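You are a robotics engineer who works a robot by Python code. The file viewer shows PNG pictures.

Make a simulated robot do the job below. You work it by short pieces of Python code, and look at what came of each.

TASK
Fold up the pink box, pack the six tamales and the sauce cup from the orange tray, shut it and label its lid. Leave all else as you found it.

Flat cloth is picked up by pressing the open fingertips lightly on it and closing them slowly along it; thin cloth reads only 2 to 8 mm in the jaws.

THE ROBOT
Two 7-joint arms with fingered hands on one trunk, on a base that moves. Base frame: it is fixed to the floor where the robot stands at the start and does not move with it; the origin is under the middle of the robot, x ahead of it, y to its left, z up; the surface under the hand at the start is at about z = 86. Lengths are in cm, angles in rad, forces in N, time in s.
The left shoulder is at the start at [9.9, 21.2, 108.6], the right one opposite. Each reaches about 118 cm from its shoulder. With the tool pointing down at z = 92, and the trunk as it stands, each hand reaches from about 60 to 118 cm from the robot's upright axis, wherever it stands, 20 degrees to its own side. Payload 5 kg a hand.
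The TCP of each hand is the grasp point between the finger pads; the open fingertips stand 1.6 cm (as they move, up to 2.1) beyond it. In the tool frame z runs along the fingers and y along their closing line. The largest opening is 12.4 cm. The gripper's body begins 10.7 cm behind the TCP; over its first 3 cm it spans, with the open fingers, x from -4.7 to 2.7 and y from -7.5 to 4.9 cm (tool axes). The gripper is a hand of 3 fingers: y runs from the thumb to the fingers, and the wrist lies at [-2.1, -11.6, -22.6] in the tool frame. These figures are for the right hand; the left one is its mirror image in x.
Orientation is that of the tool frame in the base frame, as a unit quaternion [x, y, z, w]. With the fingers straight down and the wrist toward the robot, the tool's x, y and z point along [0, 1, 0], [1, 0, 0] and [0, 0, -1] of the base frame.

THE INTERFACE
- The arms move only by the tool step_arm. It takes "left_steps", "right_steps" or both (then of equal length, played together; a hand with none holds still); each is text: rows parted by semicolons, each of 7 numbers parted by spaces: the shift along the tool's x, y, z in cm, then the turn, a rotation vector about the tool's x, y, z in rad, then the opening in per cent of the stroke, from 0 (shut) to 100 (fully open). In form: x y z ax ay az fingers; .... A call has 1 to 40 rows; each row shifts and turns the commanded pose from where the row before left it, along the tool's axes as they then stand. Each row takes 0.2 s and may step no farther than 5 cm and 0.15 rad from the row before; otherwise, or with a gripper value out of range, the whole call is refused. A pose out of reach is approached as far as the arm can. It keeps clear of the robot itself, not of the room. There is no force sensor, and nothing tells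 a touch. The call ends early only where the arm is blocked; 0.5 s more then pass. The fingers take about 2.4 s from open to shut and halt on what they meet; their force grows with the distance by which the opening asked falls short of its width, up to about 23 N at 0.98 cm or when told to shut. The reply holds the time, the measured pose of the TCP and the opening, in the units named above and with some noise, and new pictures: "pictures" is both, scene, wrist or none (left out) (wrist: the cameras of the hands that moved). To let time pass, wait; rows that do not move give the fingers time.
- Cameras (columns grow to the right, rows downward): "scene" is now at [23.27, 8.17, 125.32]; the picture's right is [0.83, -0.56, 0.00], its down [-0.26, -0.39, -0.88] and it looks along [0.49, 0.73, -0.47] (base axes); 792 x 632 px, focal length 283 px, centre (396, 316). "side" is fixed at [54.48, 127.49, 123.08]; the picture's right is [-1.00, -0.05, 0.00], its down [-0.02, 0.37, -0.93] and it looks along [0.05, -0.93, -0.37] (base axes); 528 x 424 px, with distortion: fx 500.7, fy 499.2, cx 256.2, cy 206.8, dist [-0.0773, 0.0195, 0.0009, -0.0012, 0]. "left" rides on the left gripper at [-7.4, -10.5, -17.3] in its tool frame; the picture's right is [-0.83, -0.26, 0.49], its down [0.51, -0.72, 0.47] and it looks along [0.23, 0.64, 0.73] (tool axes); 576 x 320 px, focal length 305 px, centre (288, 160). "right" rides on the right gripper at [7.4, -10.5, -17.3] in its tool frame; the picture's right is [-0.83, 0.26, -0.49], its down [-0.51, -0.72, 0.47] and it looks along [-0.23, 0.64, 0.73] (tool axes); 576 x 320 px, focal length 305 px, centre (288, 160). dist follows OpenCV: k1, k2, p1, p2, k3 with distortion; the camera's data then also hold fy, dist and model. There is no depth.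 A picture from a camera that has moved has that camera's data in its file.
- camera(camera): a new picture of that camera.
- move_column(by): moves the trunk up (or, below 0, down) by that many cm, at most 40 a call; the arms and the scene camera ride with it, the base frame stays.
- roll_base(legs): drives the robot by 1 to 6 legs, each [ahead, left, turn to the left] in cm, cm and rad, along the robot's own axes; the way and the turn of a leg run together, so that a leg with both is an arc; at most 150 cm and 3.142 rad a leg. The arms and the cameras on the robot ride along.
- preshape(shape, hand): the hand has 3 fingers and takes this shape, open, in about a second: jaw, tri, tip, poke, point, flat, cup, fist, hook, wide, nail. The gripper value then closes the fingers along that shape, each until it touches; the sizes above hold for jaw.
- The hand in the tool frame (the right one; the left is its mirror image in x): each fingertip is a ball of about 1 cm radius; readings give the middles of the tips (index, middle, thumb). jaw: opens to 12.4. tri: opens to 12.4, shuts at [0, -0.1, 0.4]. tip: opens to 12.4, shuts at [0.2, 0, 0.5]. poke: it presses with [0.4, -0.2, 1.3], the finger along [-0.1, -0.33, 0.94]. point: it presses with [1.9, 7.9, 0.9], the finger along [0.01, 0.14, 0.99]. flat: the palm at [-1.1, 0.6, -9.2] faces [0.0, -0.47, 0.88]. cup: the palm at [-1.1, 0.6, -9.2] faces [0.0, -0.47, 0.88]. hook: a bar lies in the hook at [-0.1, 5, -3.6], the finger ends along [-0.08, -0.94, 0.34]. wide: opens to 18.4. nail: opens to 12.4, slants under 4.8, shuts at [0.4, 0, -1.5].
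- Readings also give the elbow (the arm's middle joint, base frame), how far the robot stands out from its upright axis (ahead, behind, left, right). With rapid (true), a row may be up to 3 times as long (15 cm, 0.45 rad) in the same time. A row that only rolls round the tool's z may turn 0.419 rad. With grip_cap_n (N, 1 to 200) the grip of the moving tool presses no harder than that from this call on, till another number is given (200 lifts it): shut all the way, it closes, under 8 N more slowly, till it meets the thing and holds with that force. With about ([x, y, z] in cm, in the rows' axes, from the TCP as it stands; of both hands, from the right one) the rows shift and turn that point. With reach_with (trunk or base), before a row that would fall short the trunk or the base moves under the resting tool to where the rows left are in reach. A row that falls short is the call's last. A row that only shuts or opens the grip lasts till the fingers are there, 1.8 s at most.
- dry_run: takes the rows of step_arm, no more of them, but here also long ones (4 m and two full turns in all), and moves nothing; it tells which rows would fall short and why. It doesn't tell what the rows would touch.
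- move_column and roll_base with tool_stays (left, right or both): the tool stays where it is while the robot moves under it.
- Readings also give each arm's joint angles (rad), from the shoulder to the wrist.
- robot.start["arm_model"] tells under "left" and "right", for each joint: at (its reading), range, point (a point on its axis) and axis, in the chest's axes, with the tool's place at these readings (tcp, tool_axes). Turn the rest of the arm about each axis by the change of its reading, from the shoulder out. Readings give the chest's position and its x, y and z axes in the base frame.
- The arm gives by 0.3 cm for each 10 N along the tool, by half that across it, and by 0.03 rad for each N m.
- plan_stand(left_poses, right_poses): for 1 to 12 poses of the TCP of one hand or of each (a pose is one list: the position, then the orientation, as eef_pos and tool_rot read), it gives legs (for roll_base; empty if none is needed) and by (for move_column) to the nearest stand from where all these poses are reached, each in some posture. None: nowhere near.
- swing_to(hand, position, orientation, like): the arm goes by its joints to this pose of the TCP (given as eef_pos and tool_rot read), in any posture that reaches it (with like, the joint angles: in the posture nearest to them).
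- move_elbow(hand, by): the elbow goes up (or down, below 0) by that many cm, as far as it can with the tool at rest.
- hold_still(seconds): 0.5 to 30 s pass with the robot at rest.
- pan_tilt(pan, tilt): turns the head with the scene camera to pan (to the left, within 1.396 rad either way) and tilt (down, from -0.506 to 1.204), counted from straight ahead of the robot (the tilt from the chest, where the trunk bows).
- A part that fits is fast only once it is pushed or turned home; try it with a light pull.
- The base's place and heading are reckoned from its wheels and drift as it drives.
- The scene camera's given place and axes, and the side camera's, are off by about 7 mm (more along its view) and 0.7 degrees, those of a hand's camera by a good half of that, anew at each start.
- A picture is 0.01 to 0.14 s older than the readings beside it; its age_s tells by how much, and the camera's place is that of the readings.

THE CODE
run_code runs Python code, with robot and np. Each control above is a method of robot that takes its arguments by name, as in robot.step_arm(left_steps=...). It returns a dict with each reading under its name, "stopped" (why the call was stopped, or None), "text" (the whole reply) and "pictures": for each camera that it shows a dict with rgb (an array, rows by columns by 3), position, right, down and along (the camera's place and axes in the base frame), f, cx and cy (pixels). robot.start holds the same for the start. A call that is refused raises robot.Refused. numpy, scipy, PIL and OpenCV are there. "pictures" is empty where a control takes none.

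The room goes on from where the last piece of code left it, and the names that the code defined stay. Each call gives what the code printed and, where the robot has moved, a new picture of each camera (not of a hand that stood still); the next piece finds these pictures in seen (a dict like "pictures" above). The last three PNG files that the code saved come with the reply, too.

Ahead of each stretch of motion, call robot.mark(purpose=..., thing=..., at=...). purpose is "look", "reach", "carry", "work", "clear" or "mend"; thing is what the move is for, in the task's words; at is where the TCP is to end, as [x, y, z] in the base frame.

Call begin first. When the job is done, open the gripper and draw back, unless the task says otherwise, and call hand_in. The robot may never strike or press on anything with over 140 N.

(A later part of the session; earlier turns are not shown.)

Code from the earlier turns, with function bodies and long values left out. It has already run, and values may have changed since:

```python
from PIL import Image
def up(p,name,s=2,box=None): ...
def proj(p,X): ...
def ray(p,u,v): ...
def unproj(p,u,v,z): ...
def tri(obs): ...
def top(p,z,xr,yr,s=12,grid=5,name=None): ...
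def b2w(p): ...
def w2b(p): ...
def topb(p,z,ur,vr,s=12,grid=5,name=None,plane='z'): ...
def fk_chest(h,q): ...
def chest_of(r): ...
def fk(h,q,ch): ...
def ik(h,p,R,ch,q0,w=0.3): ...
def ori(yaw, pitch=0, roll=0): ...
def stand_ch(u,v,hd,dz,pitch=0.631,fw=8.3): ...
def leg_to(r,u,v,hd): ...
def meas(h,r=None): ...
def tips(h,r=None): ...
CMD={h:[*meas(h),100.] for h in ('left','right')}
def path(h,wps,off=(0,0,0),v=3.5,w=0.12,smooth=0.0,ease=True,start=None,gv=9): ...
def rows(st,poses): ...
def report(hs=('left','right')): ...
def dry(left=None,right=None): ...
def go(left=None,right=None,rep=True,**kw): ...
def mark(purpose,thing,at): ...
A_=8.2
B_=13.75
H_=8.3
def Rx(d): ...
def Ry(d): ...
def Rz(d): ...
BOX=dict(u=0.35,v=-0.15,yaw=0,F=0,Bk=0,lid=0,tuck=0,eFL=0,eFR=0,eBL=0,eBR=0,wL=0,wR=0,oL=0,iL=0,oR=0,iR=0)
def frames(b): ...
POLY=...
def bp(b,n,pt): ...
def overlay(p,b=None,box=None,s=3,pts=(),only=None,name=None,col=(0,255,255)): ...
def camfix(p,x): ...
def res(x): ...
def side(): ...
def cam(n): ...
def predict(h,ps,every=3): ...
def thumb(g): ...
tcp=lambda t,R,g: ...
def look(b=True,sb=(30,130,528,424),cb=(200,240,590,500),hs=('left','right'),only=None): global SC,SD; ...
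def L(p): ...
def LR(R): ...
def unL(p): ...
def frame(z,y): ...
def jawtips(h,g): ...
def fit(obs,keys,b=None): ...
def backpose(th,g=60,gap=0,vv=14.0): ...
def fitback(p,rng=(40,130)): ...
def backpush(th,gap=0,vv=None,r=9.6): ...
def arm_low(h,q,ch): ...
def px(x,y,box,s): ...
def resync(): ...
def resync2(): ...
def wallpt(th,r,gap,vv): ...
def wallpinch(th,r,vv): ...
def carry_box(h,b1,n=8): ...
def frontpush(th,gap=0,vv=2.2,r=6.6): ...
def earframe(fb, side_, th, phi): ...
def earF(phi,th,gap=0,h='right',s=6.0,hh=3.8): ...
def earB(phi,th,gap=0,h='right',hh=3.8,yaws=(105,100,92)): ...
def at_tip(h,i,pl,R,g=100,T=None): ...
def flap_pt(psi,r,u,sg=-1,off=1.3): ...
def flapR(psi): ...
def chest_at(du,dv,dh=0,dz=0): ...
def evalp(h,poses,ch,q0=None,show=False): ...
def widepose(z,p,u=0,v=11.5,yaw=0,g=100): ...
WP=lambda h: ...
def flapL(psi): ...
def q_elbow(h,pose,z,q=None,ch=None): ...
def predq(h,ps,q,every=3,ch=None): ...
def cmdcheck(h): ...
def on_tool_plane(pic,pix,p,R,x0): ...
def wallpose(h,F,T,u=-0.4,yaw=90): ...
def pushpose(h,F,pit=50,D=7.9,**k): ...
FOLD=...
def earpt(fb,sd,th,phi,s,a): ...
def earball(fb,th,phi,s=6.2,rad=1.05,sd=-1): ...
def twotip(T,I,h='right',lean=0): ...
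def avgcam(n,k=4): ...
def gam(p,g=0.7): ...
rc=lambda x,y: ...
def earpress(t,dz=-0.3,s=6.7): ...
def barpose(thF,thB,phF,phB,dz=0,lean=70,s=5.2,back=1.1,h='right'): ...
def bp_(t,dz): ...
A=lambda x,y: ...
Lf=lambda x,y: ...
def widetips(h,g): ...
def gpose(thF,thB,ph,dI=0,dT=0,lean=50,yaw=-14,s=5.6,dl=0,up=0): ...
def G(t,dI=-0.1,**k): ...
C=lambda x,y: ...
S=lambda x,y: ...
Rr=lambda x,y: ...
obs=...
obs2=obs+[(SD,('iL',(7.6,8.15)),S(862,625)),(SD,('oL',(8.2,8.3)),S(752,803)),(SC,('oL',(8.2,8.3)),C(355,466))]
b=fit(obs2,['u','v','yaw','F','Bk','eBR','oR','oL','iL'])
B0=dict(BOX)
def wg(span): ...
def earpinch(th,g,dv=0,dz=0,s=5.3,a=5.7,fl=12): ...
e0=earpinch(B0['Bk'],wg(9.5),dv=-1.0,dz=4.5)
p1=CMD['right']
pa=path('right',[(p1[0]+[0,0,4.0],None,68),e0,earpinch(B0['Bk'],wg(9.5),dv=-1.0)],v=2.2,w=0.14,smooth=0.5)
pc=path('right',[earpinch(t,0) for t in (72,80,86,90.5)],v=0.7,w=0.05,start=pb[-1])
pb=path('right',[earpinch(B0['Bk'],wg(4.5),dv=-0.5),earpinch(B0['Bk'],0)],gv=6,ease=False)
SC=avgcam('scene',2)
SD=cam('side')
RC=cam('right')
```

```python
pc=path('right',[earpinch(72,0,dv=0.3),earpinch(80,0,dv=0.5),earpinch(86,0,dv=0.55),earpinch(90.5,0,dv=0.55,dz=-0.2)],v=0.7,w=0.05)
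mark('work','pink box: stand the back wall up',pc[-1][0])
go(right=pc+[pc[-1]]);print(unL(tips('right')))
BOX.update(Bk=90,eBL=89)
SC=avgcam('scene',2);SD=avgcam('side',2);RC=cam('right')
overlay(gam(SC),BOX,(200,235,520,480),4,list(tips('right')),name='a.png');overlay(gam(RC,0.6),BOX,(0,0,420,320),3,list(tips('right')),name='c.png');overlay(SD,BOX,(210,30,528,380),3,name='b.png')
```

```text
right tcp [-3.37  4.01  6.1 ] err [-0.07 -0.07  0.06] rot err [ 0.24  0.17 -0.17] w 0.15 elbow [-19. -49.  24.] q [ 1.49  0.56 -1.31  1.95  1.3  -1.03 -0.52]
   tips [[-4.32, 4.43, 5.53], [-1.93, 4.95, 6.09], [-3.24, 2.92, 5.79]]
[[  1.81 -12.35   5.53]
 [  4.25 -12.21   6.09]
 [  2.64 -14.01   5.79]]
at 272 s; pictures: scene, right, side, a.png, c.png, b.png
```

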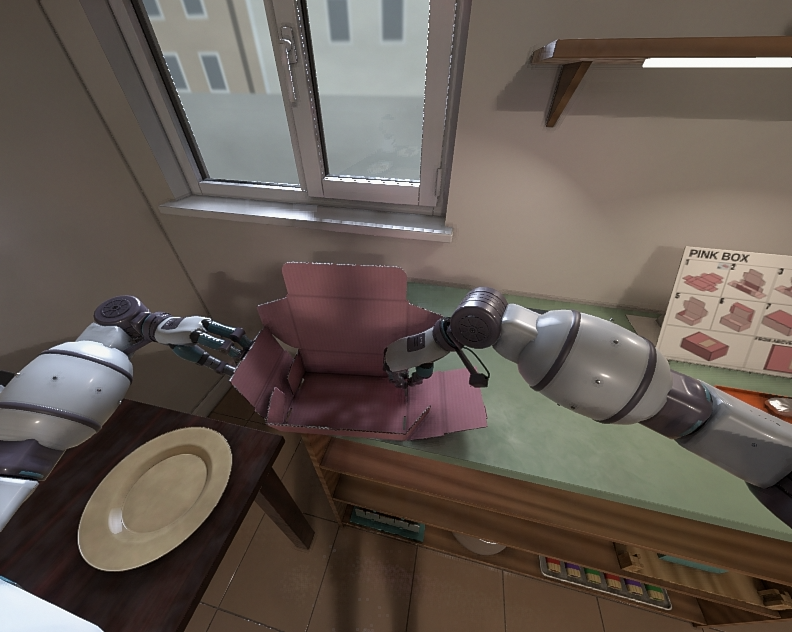

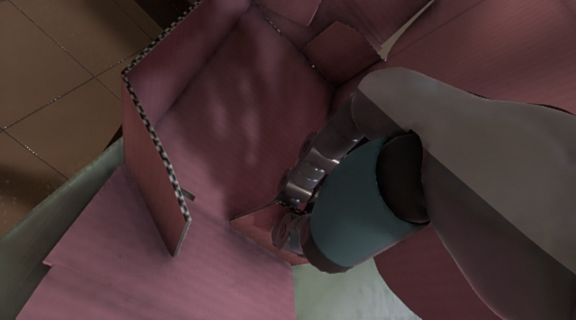

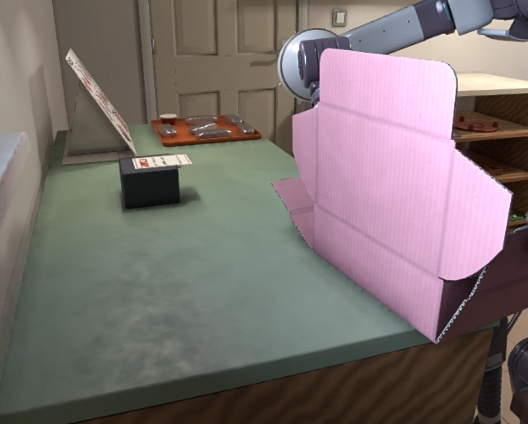

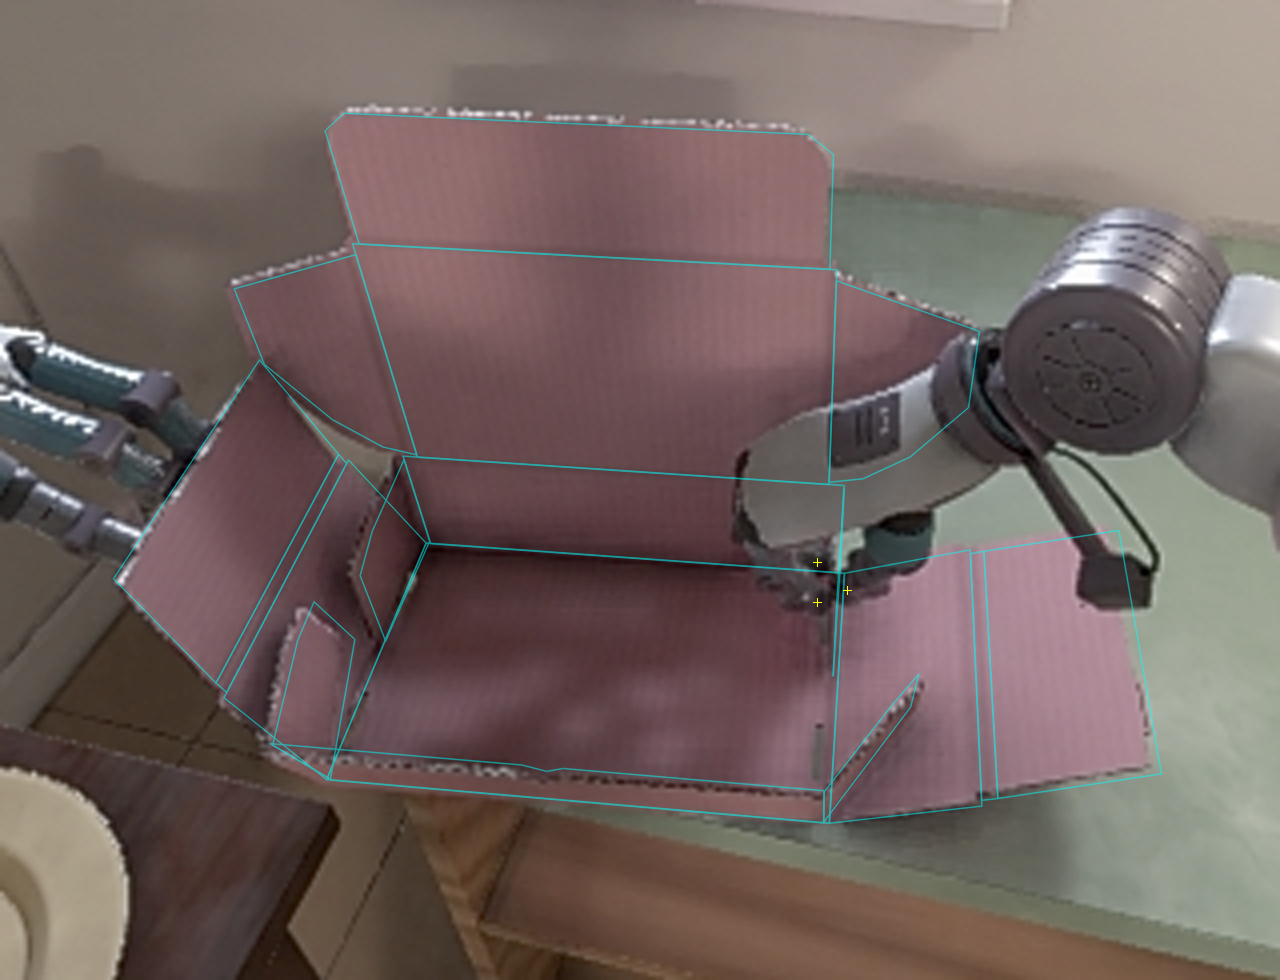

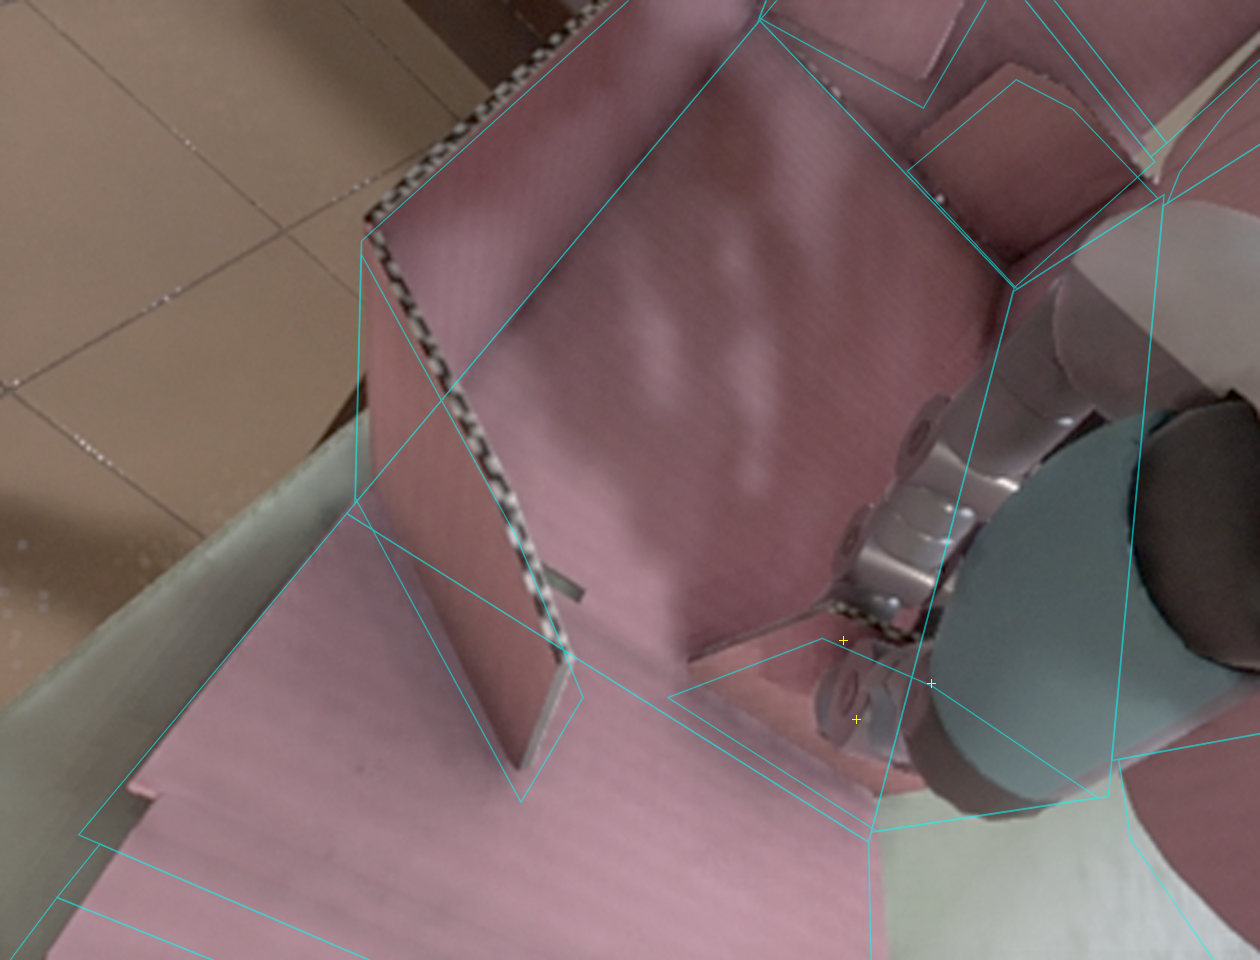

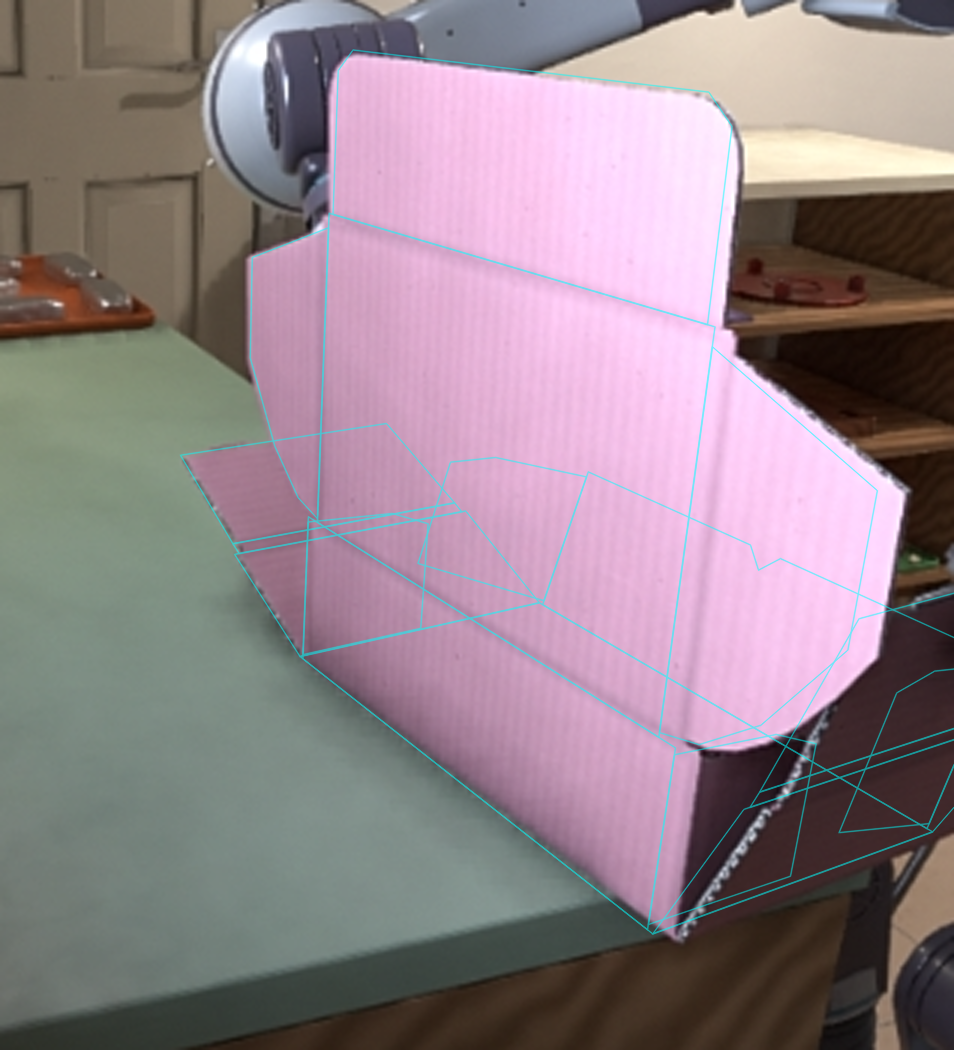

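```python
obs=[(SC,('F',(-8.3,13.45)),C(272,752)),(SC,('lid',(16,-12.55)),C(835,272)),(SC,('wL',(12.5,7.5)),C(232,283)),(SC,('F',(-8.3,-13.45)),C(815,797)),(SC,('iR',(-7.6,-8.15)),C(1150,768)),(SC,('iL',(-7.6,8.15)),C(120,580)),(SC,('Bk',(8.3,13.45)),C(397,458)),
 (SD,('floor',(8.3,13.6)),S(675,940)),(SD,('Bk',(8.3,13.45)),S(698,748)),(SD,('floor',(8.3,-13.6)),S(302,655)),(SD,('wR',(12.5,-7.5)),S(247,258)),(SD,('wL',(12.5,7.5)),S(906,490)),(SD,('oL',(8.2,8.3)),S(768,807))]
b=fit(obs,['u','v','yaw','F','Bk','oL']);BOX.update(b)
print([(proj(p,b2w(bp(BOX,*m)))-q).round(1).tolist() for p,m,q in obs])
print('L tips',unL(tips('left')),'R',unL(tips('right')))
pl=path('left',[pushpose('left',(-3.5,13.3),46),pushpose('left',(0,13.6),48),wallpose('left',(3.2,13.7),(-1.3,7.6))],v=1.2,w=0.06,smooth=0.3)
for p,R,g in pl[::2]+pl[-1:]: print(round(g),unL(p+jawtips('left',g)@R.T).round(1).tolist())
predict('left',pl+path('left',[wallpose('left',*f) for f in FOLD[1:]],start=pl[-1]),5)
```

```text
{'u': -8.4, 'v': 16.6, 'yaw': 10.3, 'F': 73.2, 'Bk': 89.2, 'oL': 69.1} res 2.9
[[-2.6, 0.8], [-2.3, -1.7], [-2.9, 2.6], [1.5, -1.5], [1.4, -0.3], [-1.7, 2.2], [-1.5, 0.8], [-2.0, -1.6], [-0.9, 0.9], [1.0, 2.1], [1.1, 0.5], [-1.5, 1.1], [-1.9, -1.1]]
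L tips [[-0.47 20.79 13.15]
 [ 1.98 20.57 13.11]
 [ 0.8  26.24  7.67]] R [[  1.86 -12.75   5.53]
 [  4.3  -12.66   6.09]
 [  2.65 -14.43   5.79]]
47 [[-0.7, 20.2, 13.4], [1.7, 20.0, 13.4], [0.6, 25.7, 7.8]]
47 [[-1.0, 18.2, 13.3], [1.3, 18.2, 13.3], [-0.1, 23.8, 7.7]]
47 [[-1.2, 16.0, 13.4], [1.2, 16.0, 13.4], [-0.4, 21.5, 7.7]]
47 [[-1.2, 13.7, 13.6], [1.1, 13.7, 13.6], [-0.4, 19.1, 7.8]]
45 [[-1.2, 11.6, 13.6], [1.1, 11.6, 13.6], [-0.4, 16.5, 7.7]]
45 [[-1.2, 10.5, 13.7], [1.1, 10.5, 13.7], [-0.4, 15.1, 7.6]]
45 [[-1.2, 10.5, 13.7], [1.1, 10.5, 13.7], [-0.4, 15.1, 7.6]]
0 [-12.2  39.5  10.9] [ 0.35  0.86  0.32  1.59  2.3  -1.69 -1.38] e 0.00 m 0.32 bulb,elb,wr [-26.  61.  16.] [-55.  53.  12.] [-13.  64.  19.]
5 [-12.   34.1  10.9] [ 0.29  0.79  0.34  1.72  2.27 -1.55 -1.32] e 0.00 m 0.46 bulb,elb,wr [-28.  57.  14.] [-57.  50.  10.] [-14.  59.  18.]
10 [-11.1  29.5  11. ] [ 0.31  0.71  0.3   1.75  2.29 -1.5  -1.32] e 0.00 m 0.51 bulb,elb,wr [-27.  53.  12.] [-56.  48.   7.] [-13.  54.  15.]
15 [-10.9  28.1   9.3] [ 0.33  0.9   0.18  1.93  1.98 -1.4  -1.14] e 0.00 m 0.59 bulb,elb,wr [-26.  51.  20.] [-55.  53.  13.] [-12.  49.  24.]
20 [-11.1  29.1   4.3] [ 0.47  1.04 -0.07  2.03  1.61 -1.41 -0.93] e 0.00 m 0.48 bulb,elb,wr [-23.  47.  24.] [-52.  57.  18.] [-11.  41.  27.]
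22 [-11.2  29.7   3.8] [ 0.45  1.04 -0.06  2.02  1.61 -1.41 -0.94] e 0.00 m 0.49 bulb,elb,wr [-24.  47.  23.] [-52.  57.  18.] [-11.  41.  26.]
at 272 s; pictures: none, as the robot has not moved
```

```python
mark('work','pink box: raise the left outer wall and tip the inner wall over',pl[-1][0])
pr=path('right',[(CMD['right'][0]+[0,0,-0.22],None)],v=0.1,ease=False)
go(left=pl+[pl[-1]],right=pr);print(unL(tips('left')))
BOX.update(oL=90,iL=45,eFL=91,eBL=90)
def look3(cb=(200,235,520,480),sb=(300,130,528,380),rb=(0,0,576,320),h='right',b=True,ss=4):
    global SC,SD,RC
    SC=avgcam('scene',2);SD=avgcam('side',2);RC=cam(h);pts=list(tips('left'))+list(tips('right'));B=BOX if b else None
    overlay(gam(SC),B,cb,max(1,1300//(cb[2]-cb[0])),pts,name='a.png');overlay(SD,B,sb,ss,pts,name='b.png');overlay(gam(RC,0.6),B,rb,max(1,1200//(rb[2]-rb[0])),pts,name='c.png')
look3(cb=(200,290,380,450),rb=(180,0,440,140))
```

```text
left tcp [-11.02  29.64  11.01] err [0.12 0.14 0.05] rot err [-0.33 -0.01  0.05] w 5.58 elbow [-56.  48.   7.] q [ 0.31  0.7   0.3   1.75  2.29 -1.5  -1.32]
   tips [[-11.35, 26.91, 13.78], [-9.08, 27.49, 13.68], [-11.37, 31.53, 7.65]]
right tcp [-3.41  4.    5.95] err [-0.1  -0.08  0.13] rot err [ 0.24  0.17 -0.17] w 0.15 elbow [-19. -49.  24.] q [ 1.48  0.56 -1.31  1.95  1.29 -1.03 -0.52]
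   tips [[-4.35, 4.42, 5.38], [-2.05, 4.94, 6.02], [-3.27, 2.91, 5.64]]
[[-1.06 10.62 13.78]
 [ 1.28 10.79 13.68]
 [-0.26 15.17  7.65]]
at 275 s; pictures: scene, left, side, a.png, b.png, c.png
```

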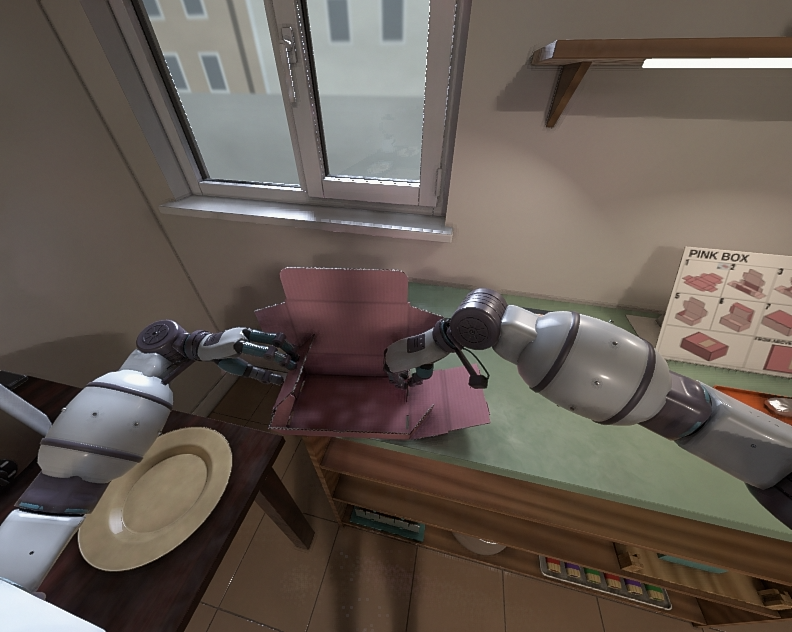

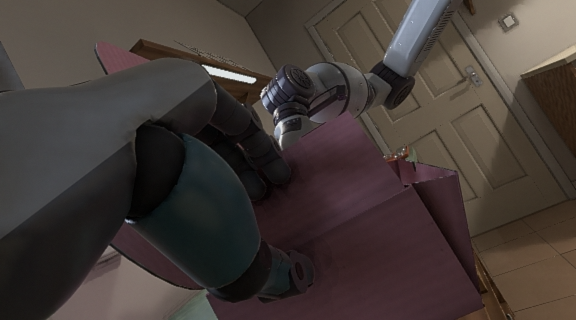

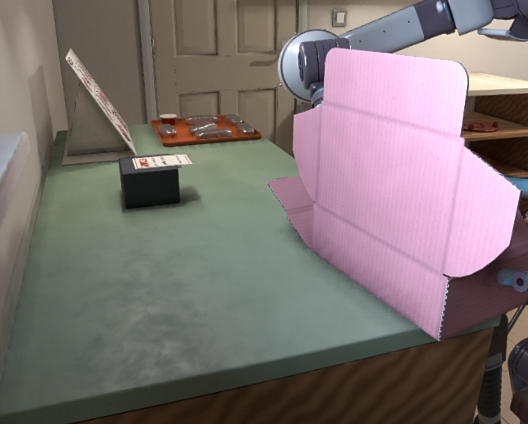

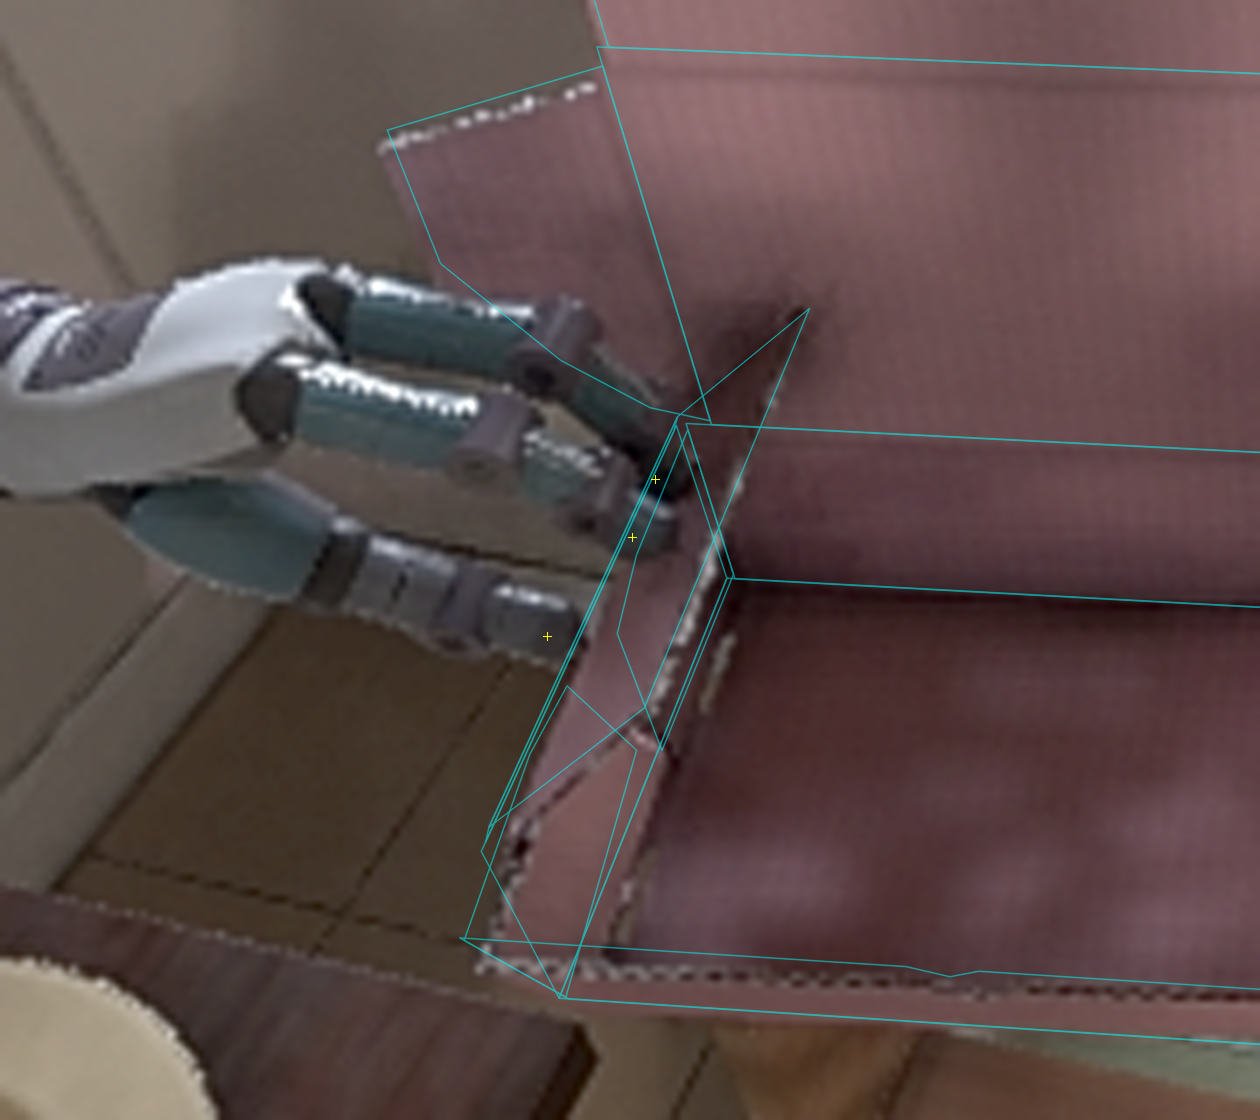

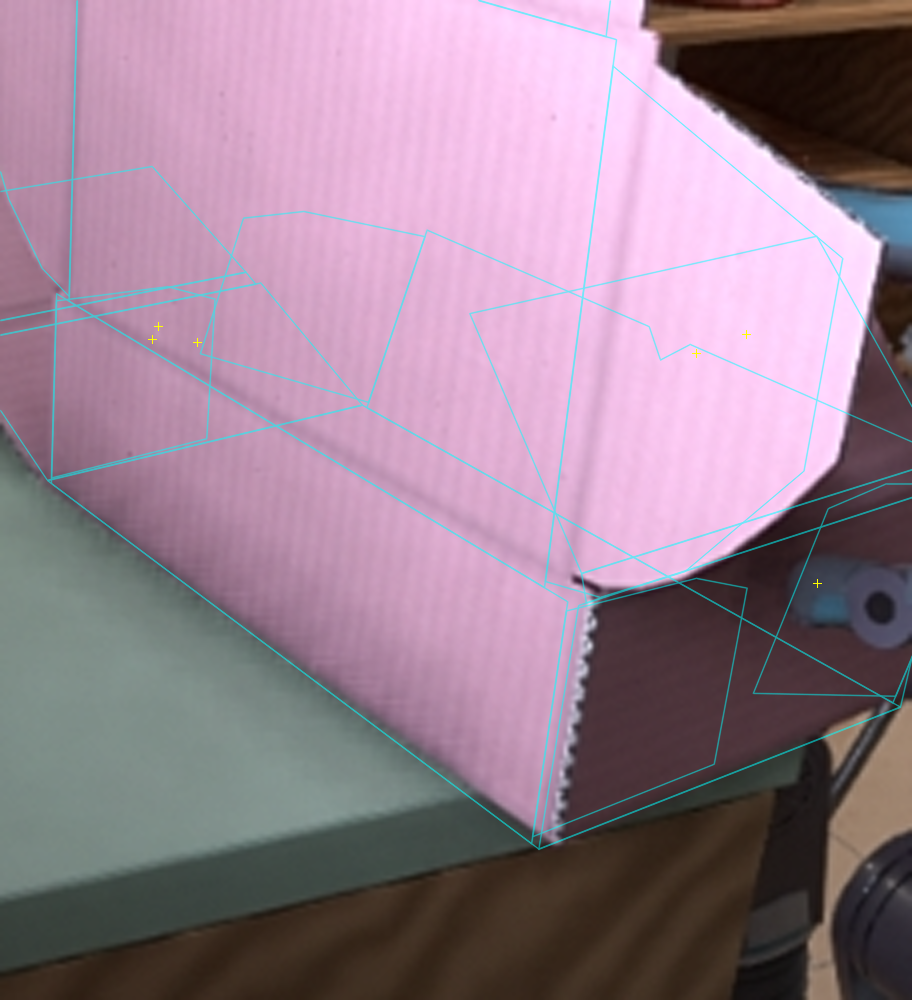

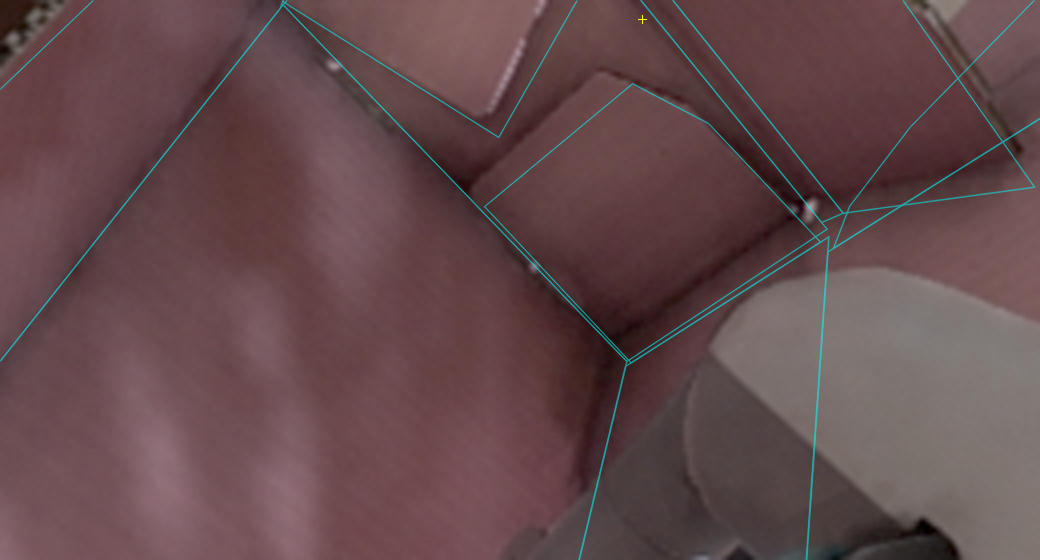

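```python
LC=avgcam('left',3)
bA=(200,290,380,450);bS=(300,130,528,380)
A=lambda x,y:px(x,y,bA,7);S4=lambda x,y:px(x,y,bS,4)
obs=[(SC,('F',(-8.3,13.45)),A(482,965)),(SC,('wL',(12.5,7.5)),A(382,148)),(SC,('floor',(8.1,13.3)),A(742,590)),(SC,('iL',(7.6,8.15)),A(805,315)),(SC,('iL',(-7.6,8.15)),A(655,712)),(SC,('eFL',(-6.6,7.7)),A(630,732)),
 (SD,('floor',(8.3,13.6)),S4(553,843)),(SD,('Bk',(8.3,13.45)),S4(590,597)),(SD,('floor',(8.3,-13.6)),S4(52,478)),(SD,('wL',(12.5,7.5)),S4(880,240))]
b=fit(obs,['u','v','yaw','F','Bk','iL','eFL']);BOX.update(b)
print([(proj(p,b2w(bp(BOX,*m)))-q).round(1).tolist() for p,m,q in obs]);print('L tips',unL(tips('left')),'R',unL(tips('right')))
overlay(gam(LC,0.5),BOX,(200,90,520,320),4,list(tips('left')),name='c.png',only=['floor','F','eFL','oL','sL','iL'])
overlay(gam(LC,0.5),None,(360,130,480,220),9,name='b.png')
```

```text
{'u': -8.7, 'v': 16.3, 'yaw': 11.8, 'F': 72.4, 'Bk': 90.5, 'iL': 43.7, 'eFL': 106.5} res 1.9
[[-1.8, 0.4], [-1.7, 1.4], [-1.1, 0.9], [-0.4, 0.4], [-0.7, 1.7], [0.6, -1.6], [-1.2, -1.2], [-0.4, -1.2], [-1.6, 0.8], [-0.7, 1.9]]
L tips [[-0.4  10.96 13.78]
 [ 1.95 11.06 13.68]
 [ 0.53 15.48  7.65]] R [[  1.84 -12.49   5.38]
 [  4.2  -12.45   6.02]
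 [  2.58 -14.19   5.64]]
at 275 s; pictures: c.png, b.png
```

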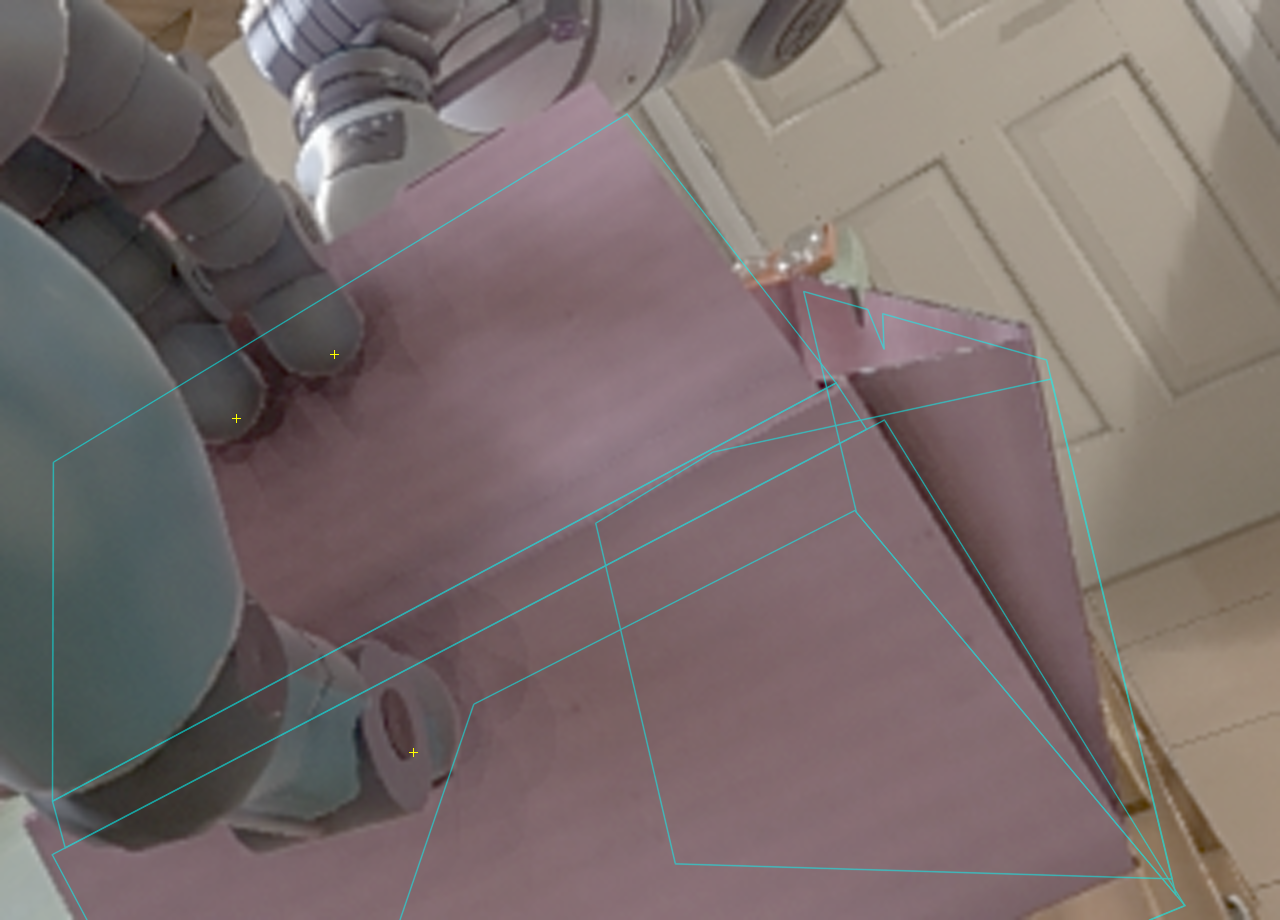

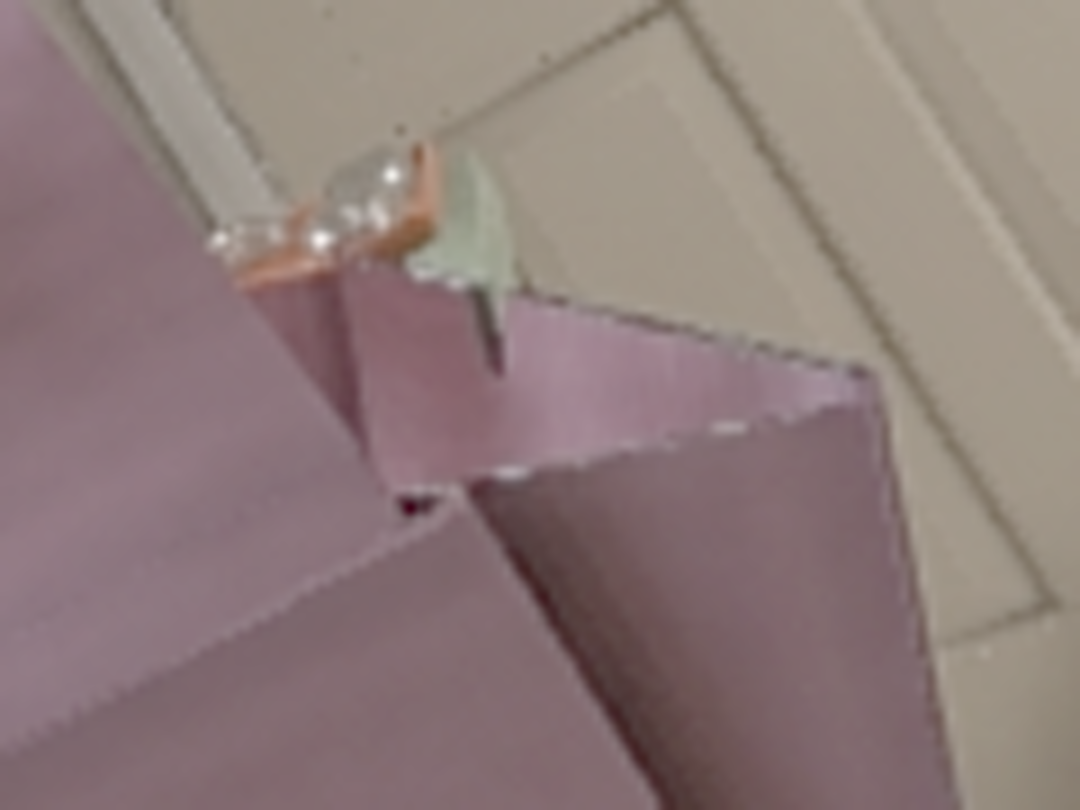

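```python
WPl=lambda F,T,u=0.3:wallpose('left',F,T,u=u)
pl=path('left',[WPl((4.6,12.6),(-1.45,7.4)),WPl((5.6,10.9),(-1.3,7.1)),WPl((6.0,9.3),(-1.25,6.6))],v=0.8,w=0.06,smooth=0.3)
mark('work','pink box: fold the left inner wall down',WPl((2.1,3.4),(-1.3,3.4))[0])
go(left=pl+[pl[-1]]);print(unL(tips('left')),unL(CMD['left'][0]+jawtips('left',CMD['left'][2])@CMD['left'][1].T));report(('right',))
BOX.update(iL=100)
look3(cb=(200,290,380,450),rb=(180,0,440,140))
```

```text
left tcp [-10.74  27.94   9.88] err [0.04 0.37 1.49] rot err [-2.19 -1.22  0.27] w 5.8 elbow [-55.  55.  15.] q [ 0.34  0.94  0.17  1.97  1.92 -1.35 -1.08]
   tips [[-10.77, 24.16, 10.89], [-8.5, 24.64, 11.04], [-11.43, 31.25, 7.99]]
[[-0.39  8.15 10.89]
 [ 1.92  8.16 11.04]
 [ 0.42 15.22  7.99]] [[-0.52  7.73  9.25]
 [ 1.85  7.73  9.25]
 [ 0.3  15.02  6.65]]
right tcp [-3.31  3.94  5.89] err [-0.01 -0.15  0.07] rot err [ 0.22 -0.05 -0.18] w 0.16 elbow [-19. -49.  24.] q [ 1.48  0.56 -1.31  1.94  1.29 -1.03 -0.52]
   tips [[-4.06, 4.41, 5.27], [-1.95, 4.88, 5.97], [-3.12, 2.82, 5.54]]
at 278 s; pictures: scene, left, side, a.png, b.png, c.png
```

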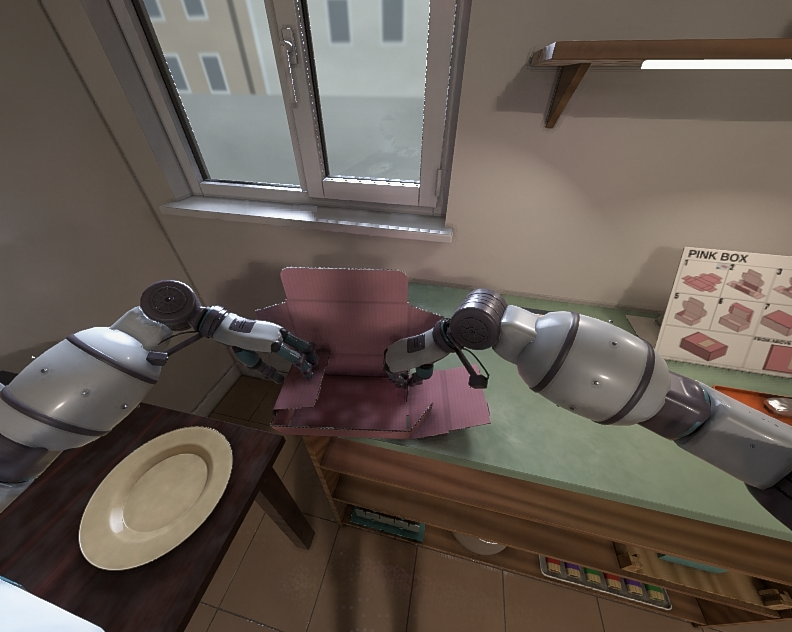

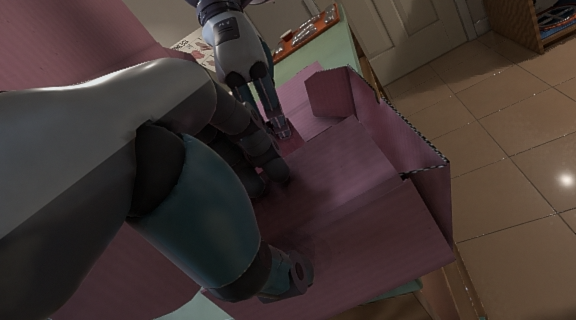

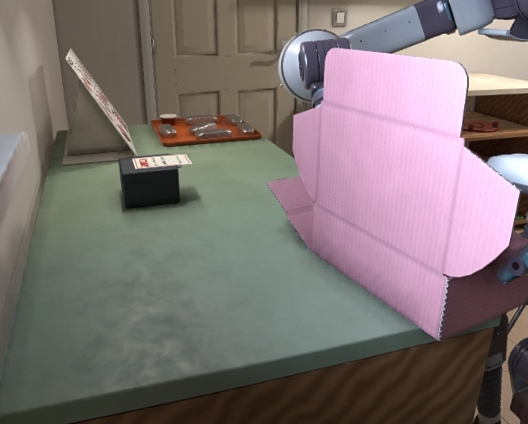

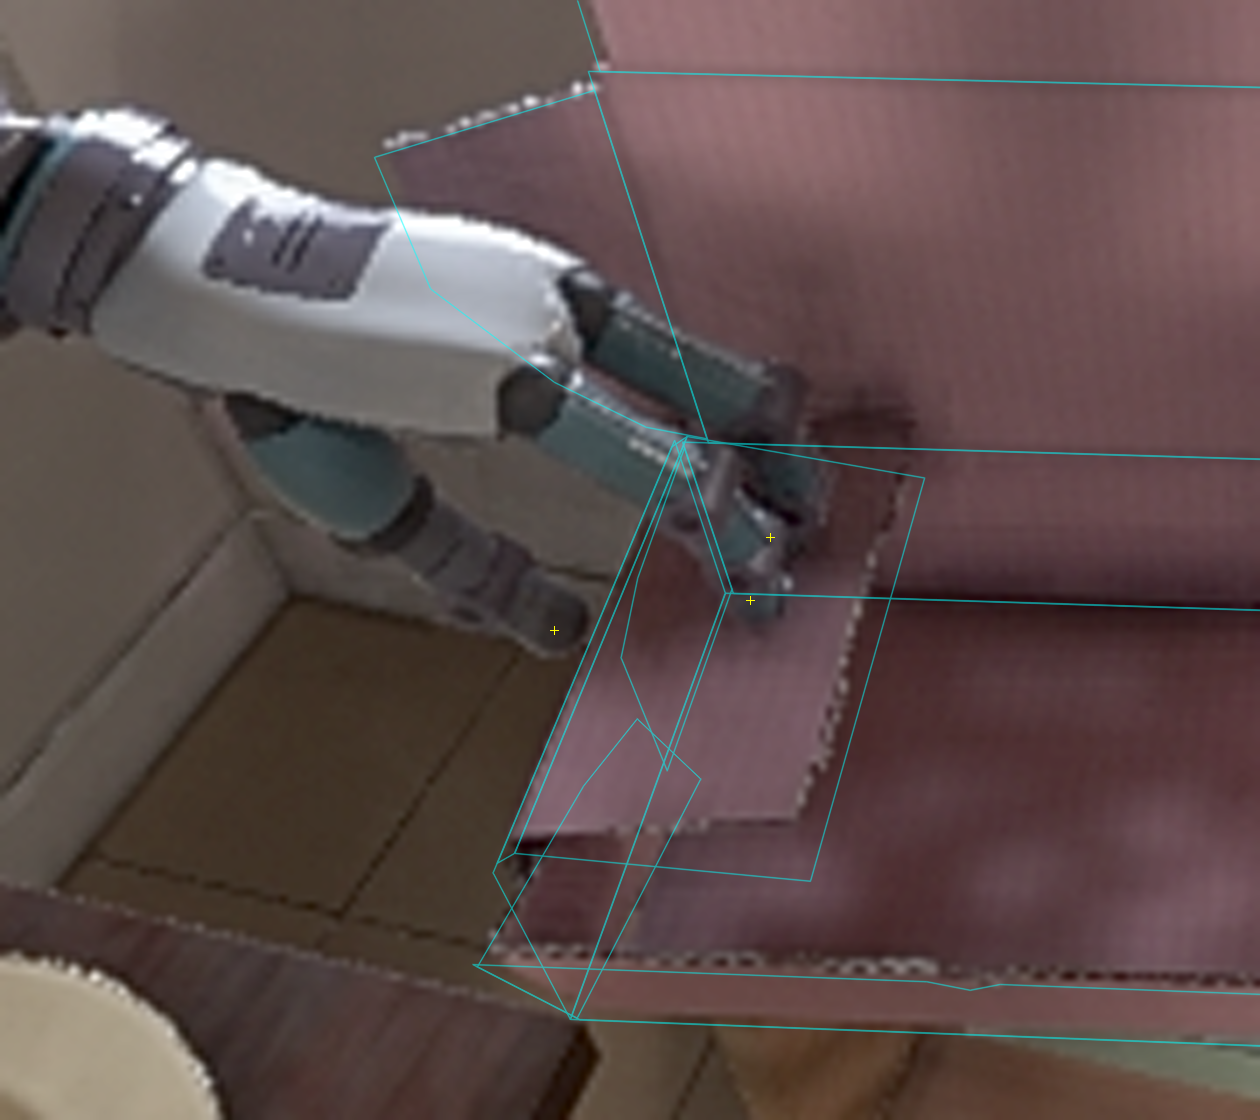

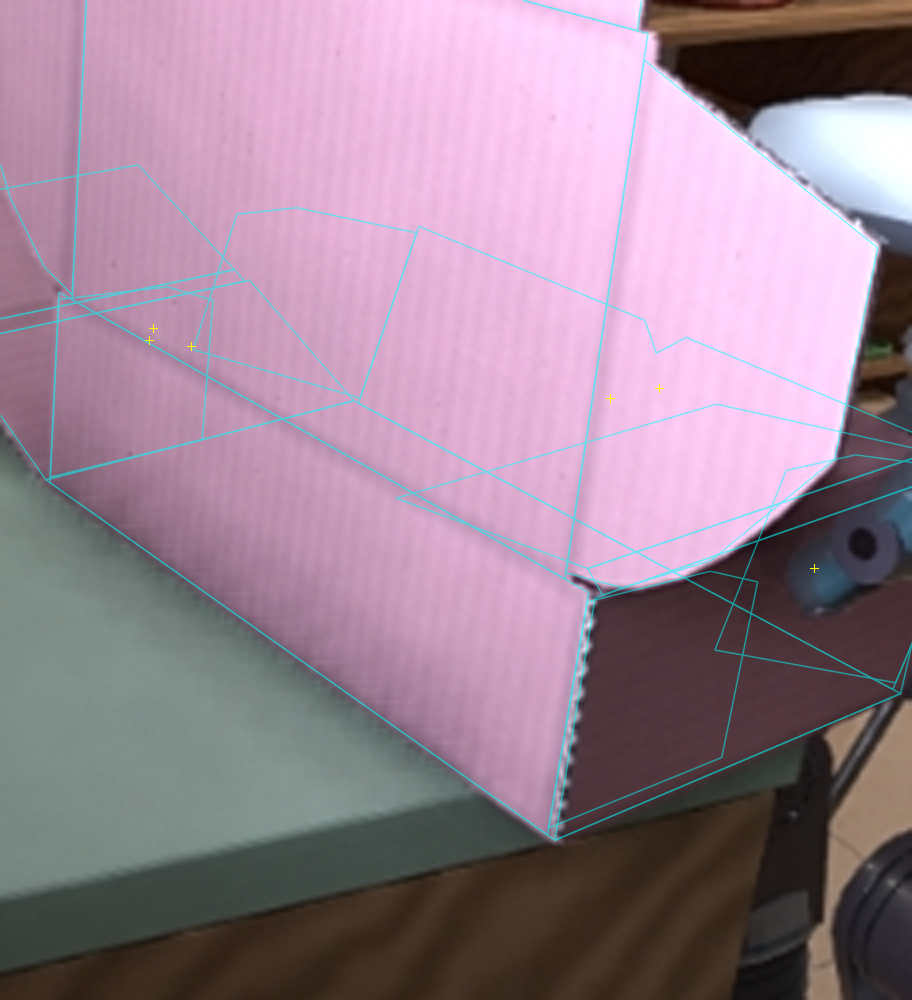

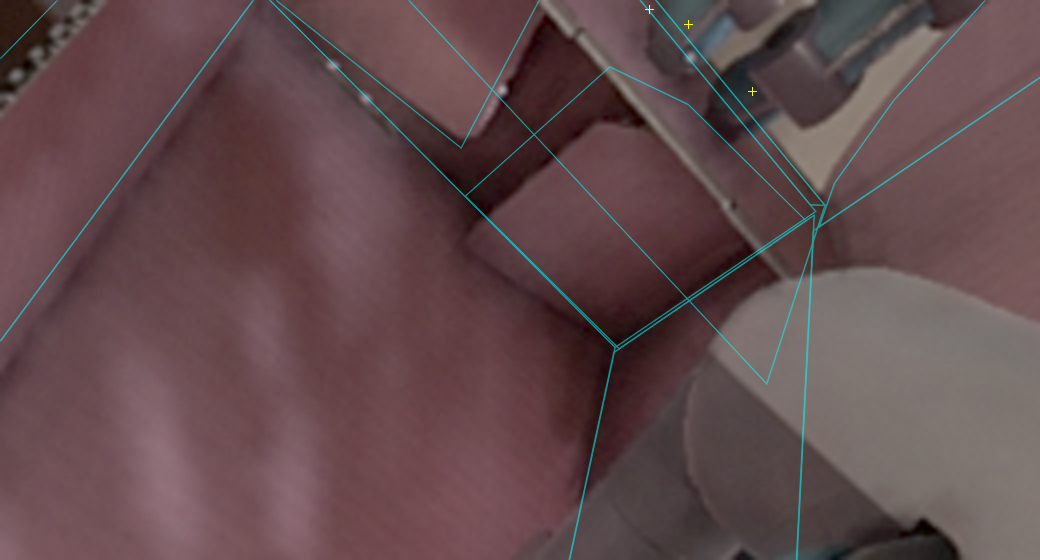

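```python
import inspect
SC=avgcam('scene',3);SD=avgcam('side',3);LC=cam('left');RC=cam('right')
report()
overlay(gam(SC),None,(200,215,540,480),4,name='a.png');overlay(SD,None,(180,20,528,400),3,name='b.png')
Image.fromarray(np.vstack([overlay(gam(LC,0.6),None,None,2),overlay(gam(RC,0.6),None,None,2)])).save('c.png')
print(POLY); print(A_,B_,H_)
```

```text
left tcp [-10.74  27.94   9.88] err [0.04 0.37 1.49] rot err [-2.19 -1.22  0.27] w 5.8 elbow [-55.  55.  15.] q [ 0.34  0.94  0.17  1.97  1.92 -1.35 -1.08]
   tips [[-10.77, 24.16, 10.89], [-8.5, 24.64, 11.04], [-11.43, 31.25, 7.99]]
right tcp [-3.31  3.94  5.89] err [-0.01 -0.15  0.07] rot err [ 0.22 -0.05 -0.18] w 0.16 elbow [-19. -49.  24.] q [ 1.48  0.56 -1.31  1.94  1.29 -1.03 -0.52]
   tips [[-4.06, 4.41, 5.27], [-1.95, 4.88, 5.97], [-3.12, 2.82, 5.54]]
{'floor': [(-8.2, -13.75), (8.2, -13.75), (8.2, 13.75), (-8.2, 13.75)], 'F': [(0, -13.45), (-8.3, -13.45), (-8.3, -1), (-7.300000000000001, 0), (-8.3, 1), (-8.3, 13.45), (0, 13.45)], 'Bk': [(0, -13.45), (8.3, -13.45), (8.3, 13.45), (0, 13.45)], 'lid': [(0, -12.55), (16, -12.55), (16, 12.55), (0, 12.55)], 'tuck': [(0, -12.2), (6.7, -12.2), (7.7, -11), (7.7, 11), (6.7, 12.2), (0, 12.2)], 'eBL': [(0.25, 0), (0.25, 7.7), (6.6, 7.7), (7.6, 5.3), (8, 0)], 'eFL': [(-0.25, 0), (-0.25, 7.7), (-6.6, 7.7), (-7.6, 5.3), (-8, 0)], 'wL': [(0.2, 0), (0.7, 2), (2.8, 4.6), (7, 7.5), (12.5, 7.5), (15.3, 0)], 'oL': [(-8.2, 0), (8.2, 0), (8.2, 8.3), (-8.2, 8.3)], 'sL': [(-7.9, 0), (7.9, 0), (7.9, 0.85), (-7.9, 0.85)], 'iL': [(-7.9, 0), (7.9, 0), (7.6, 8.15), (-7.6, 8.15)], 'eBR': [(0.25, 0), (0.25, -7.7), (6.6, -7.7), (7.6, -5.3), (8, 0)], 'eFR': [(-0.25, 0), (-0.25, -7.7), (-6.6, -7.7), (-7.6, -5.3), (-8, 0)], 'wR': [(0.2, 0), (0.7, -2), (2.8, -4.6), (7, -7.5), (12.5, -7.5), (15.3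, 0)], 'oR': [(-8.2, 0), (8.2, 0), (8.2, -8.3), (-8.2, -8.3)], 'sR': [(-7.9, 0), (7.9, 0), (7.9, -0.85), (-7.9, -0.85)], 'iR': [(-7.9, 0), (7.9, 0), (7.6, -8.15), (-7.6, -8.15)]}
8.2 13.75 8.3
at 278 s; pictures: a.png, b.png, c.png
```

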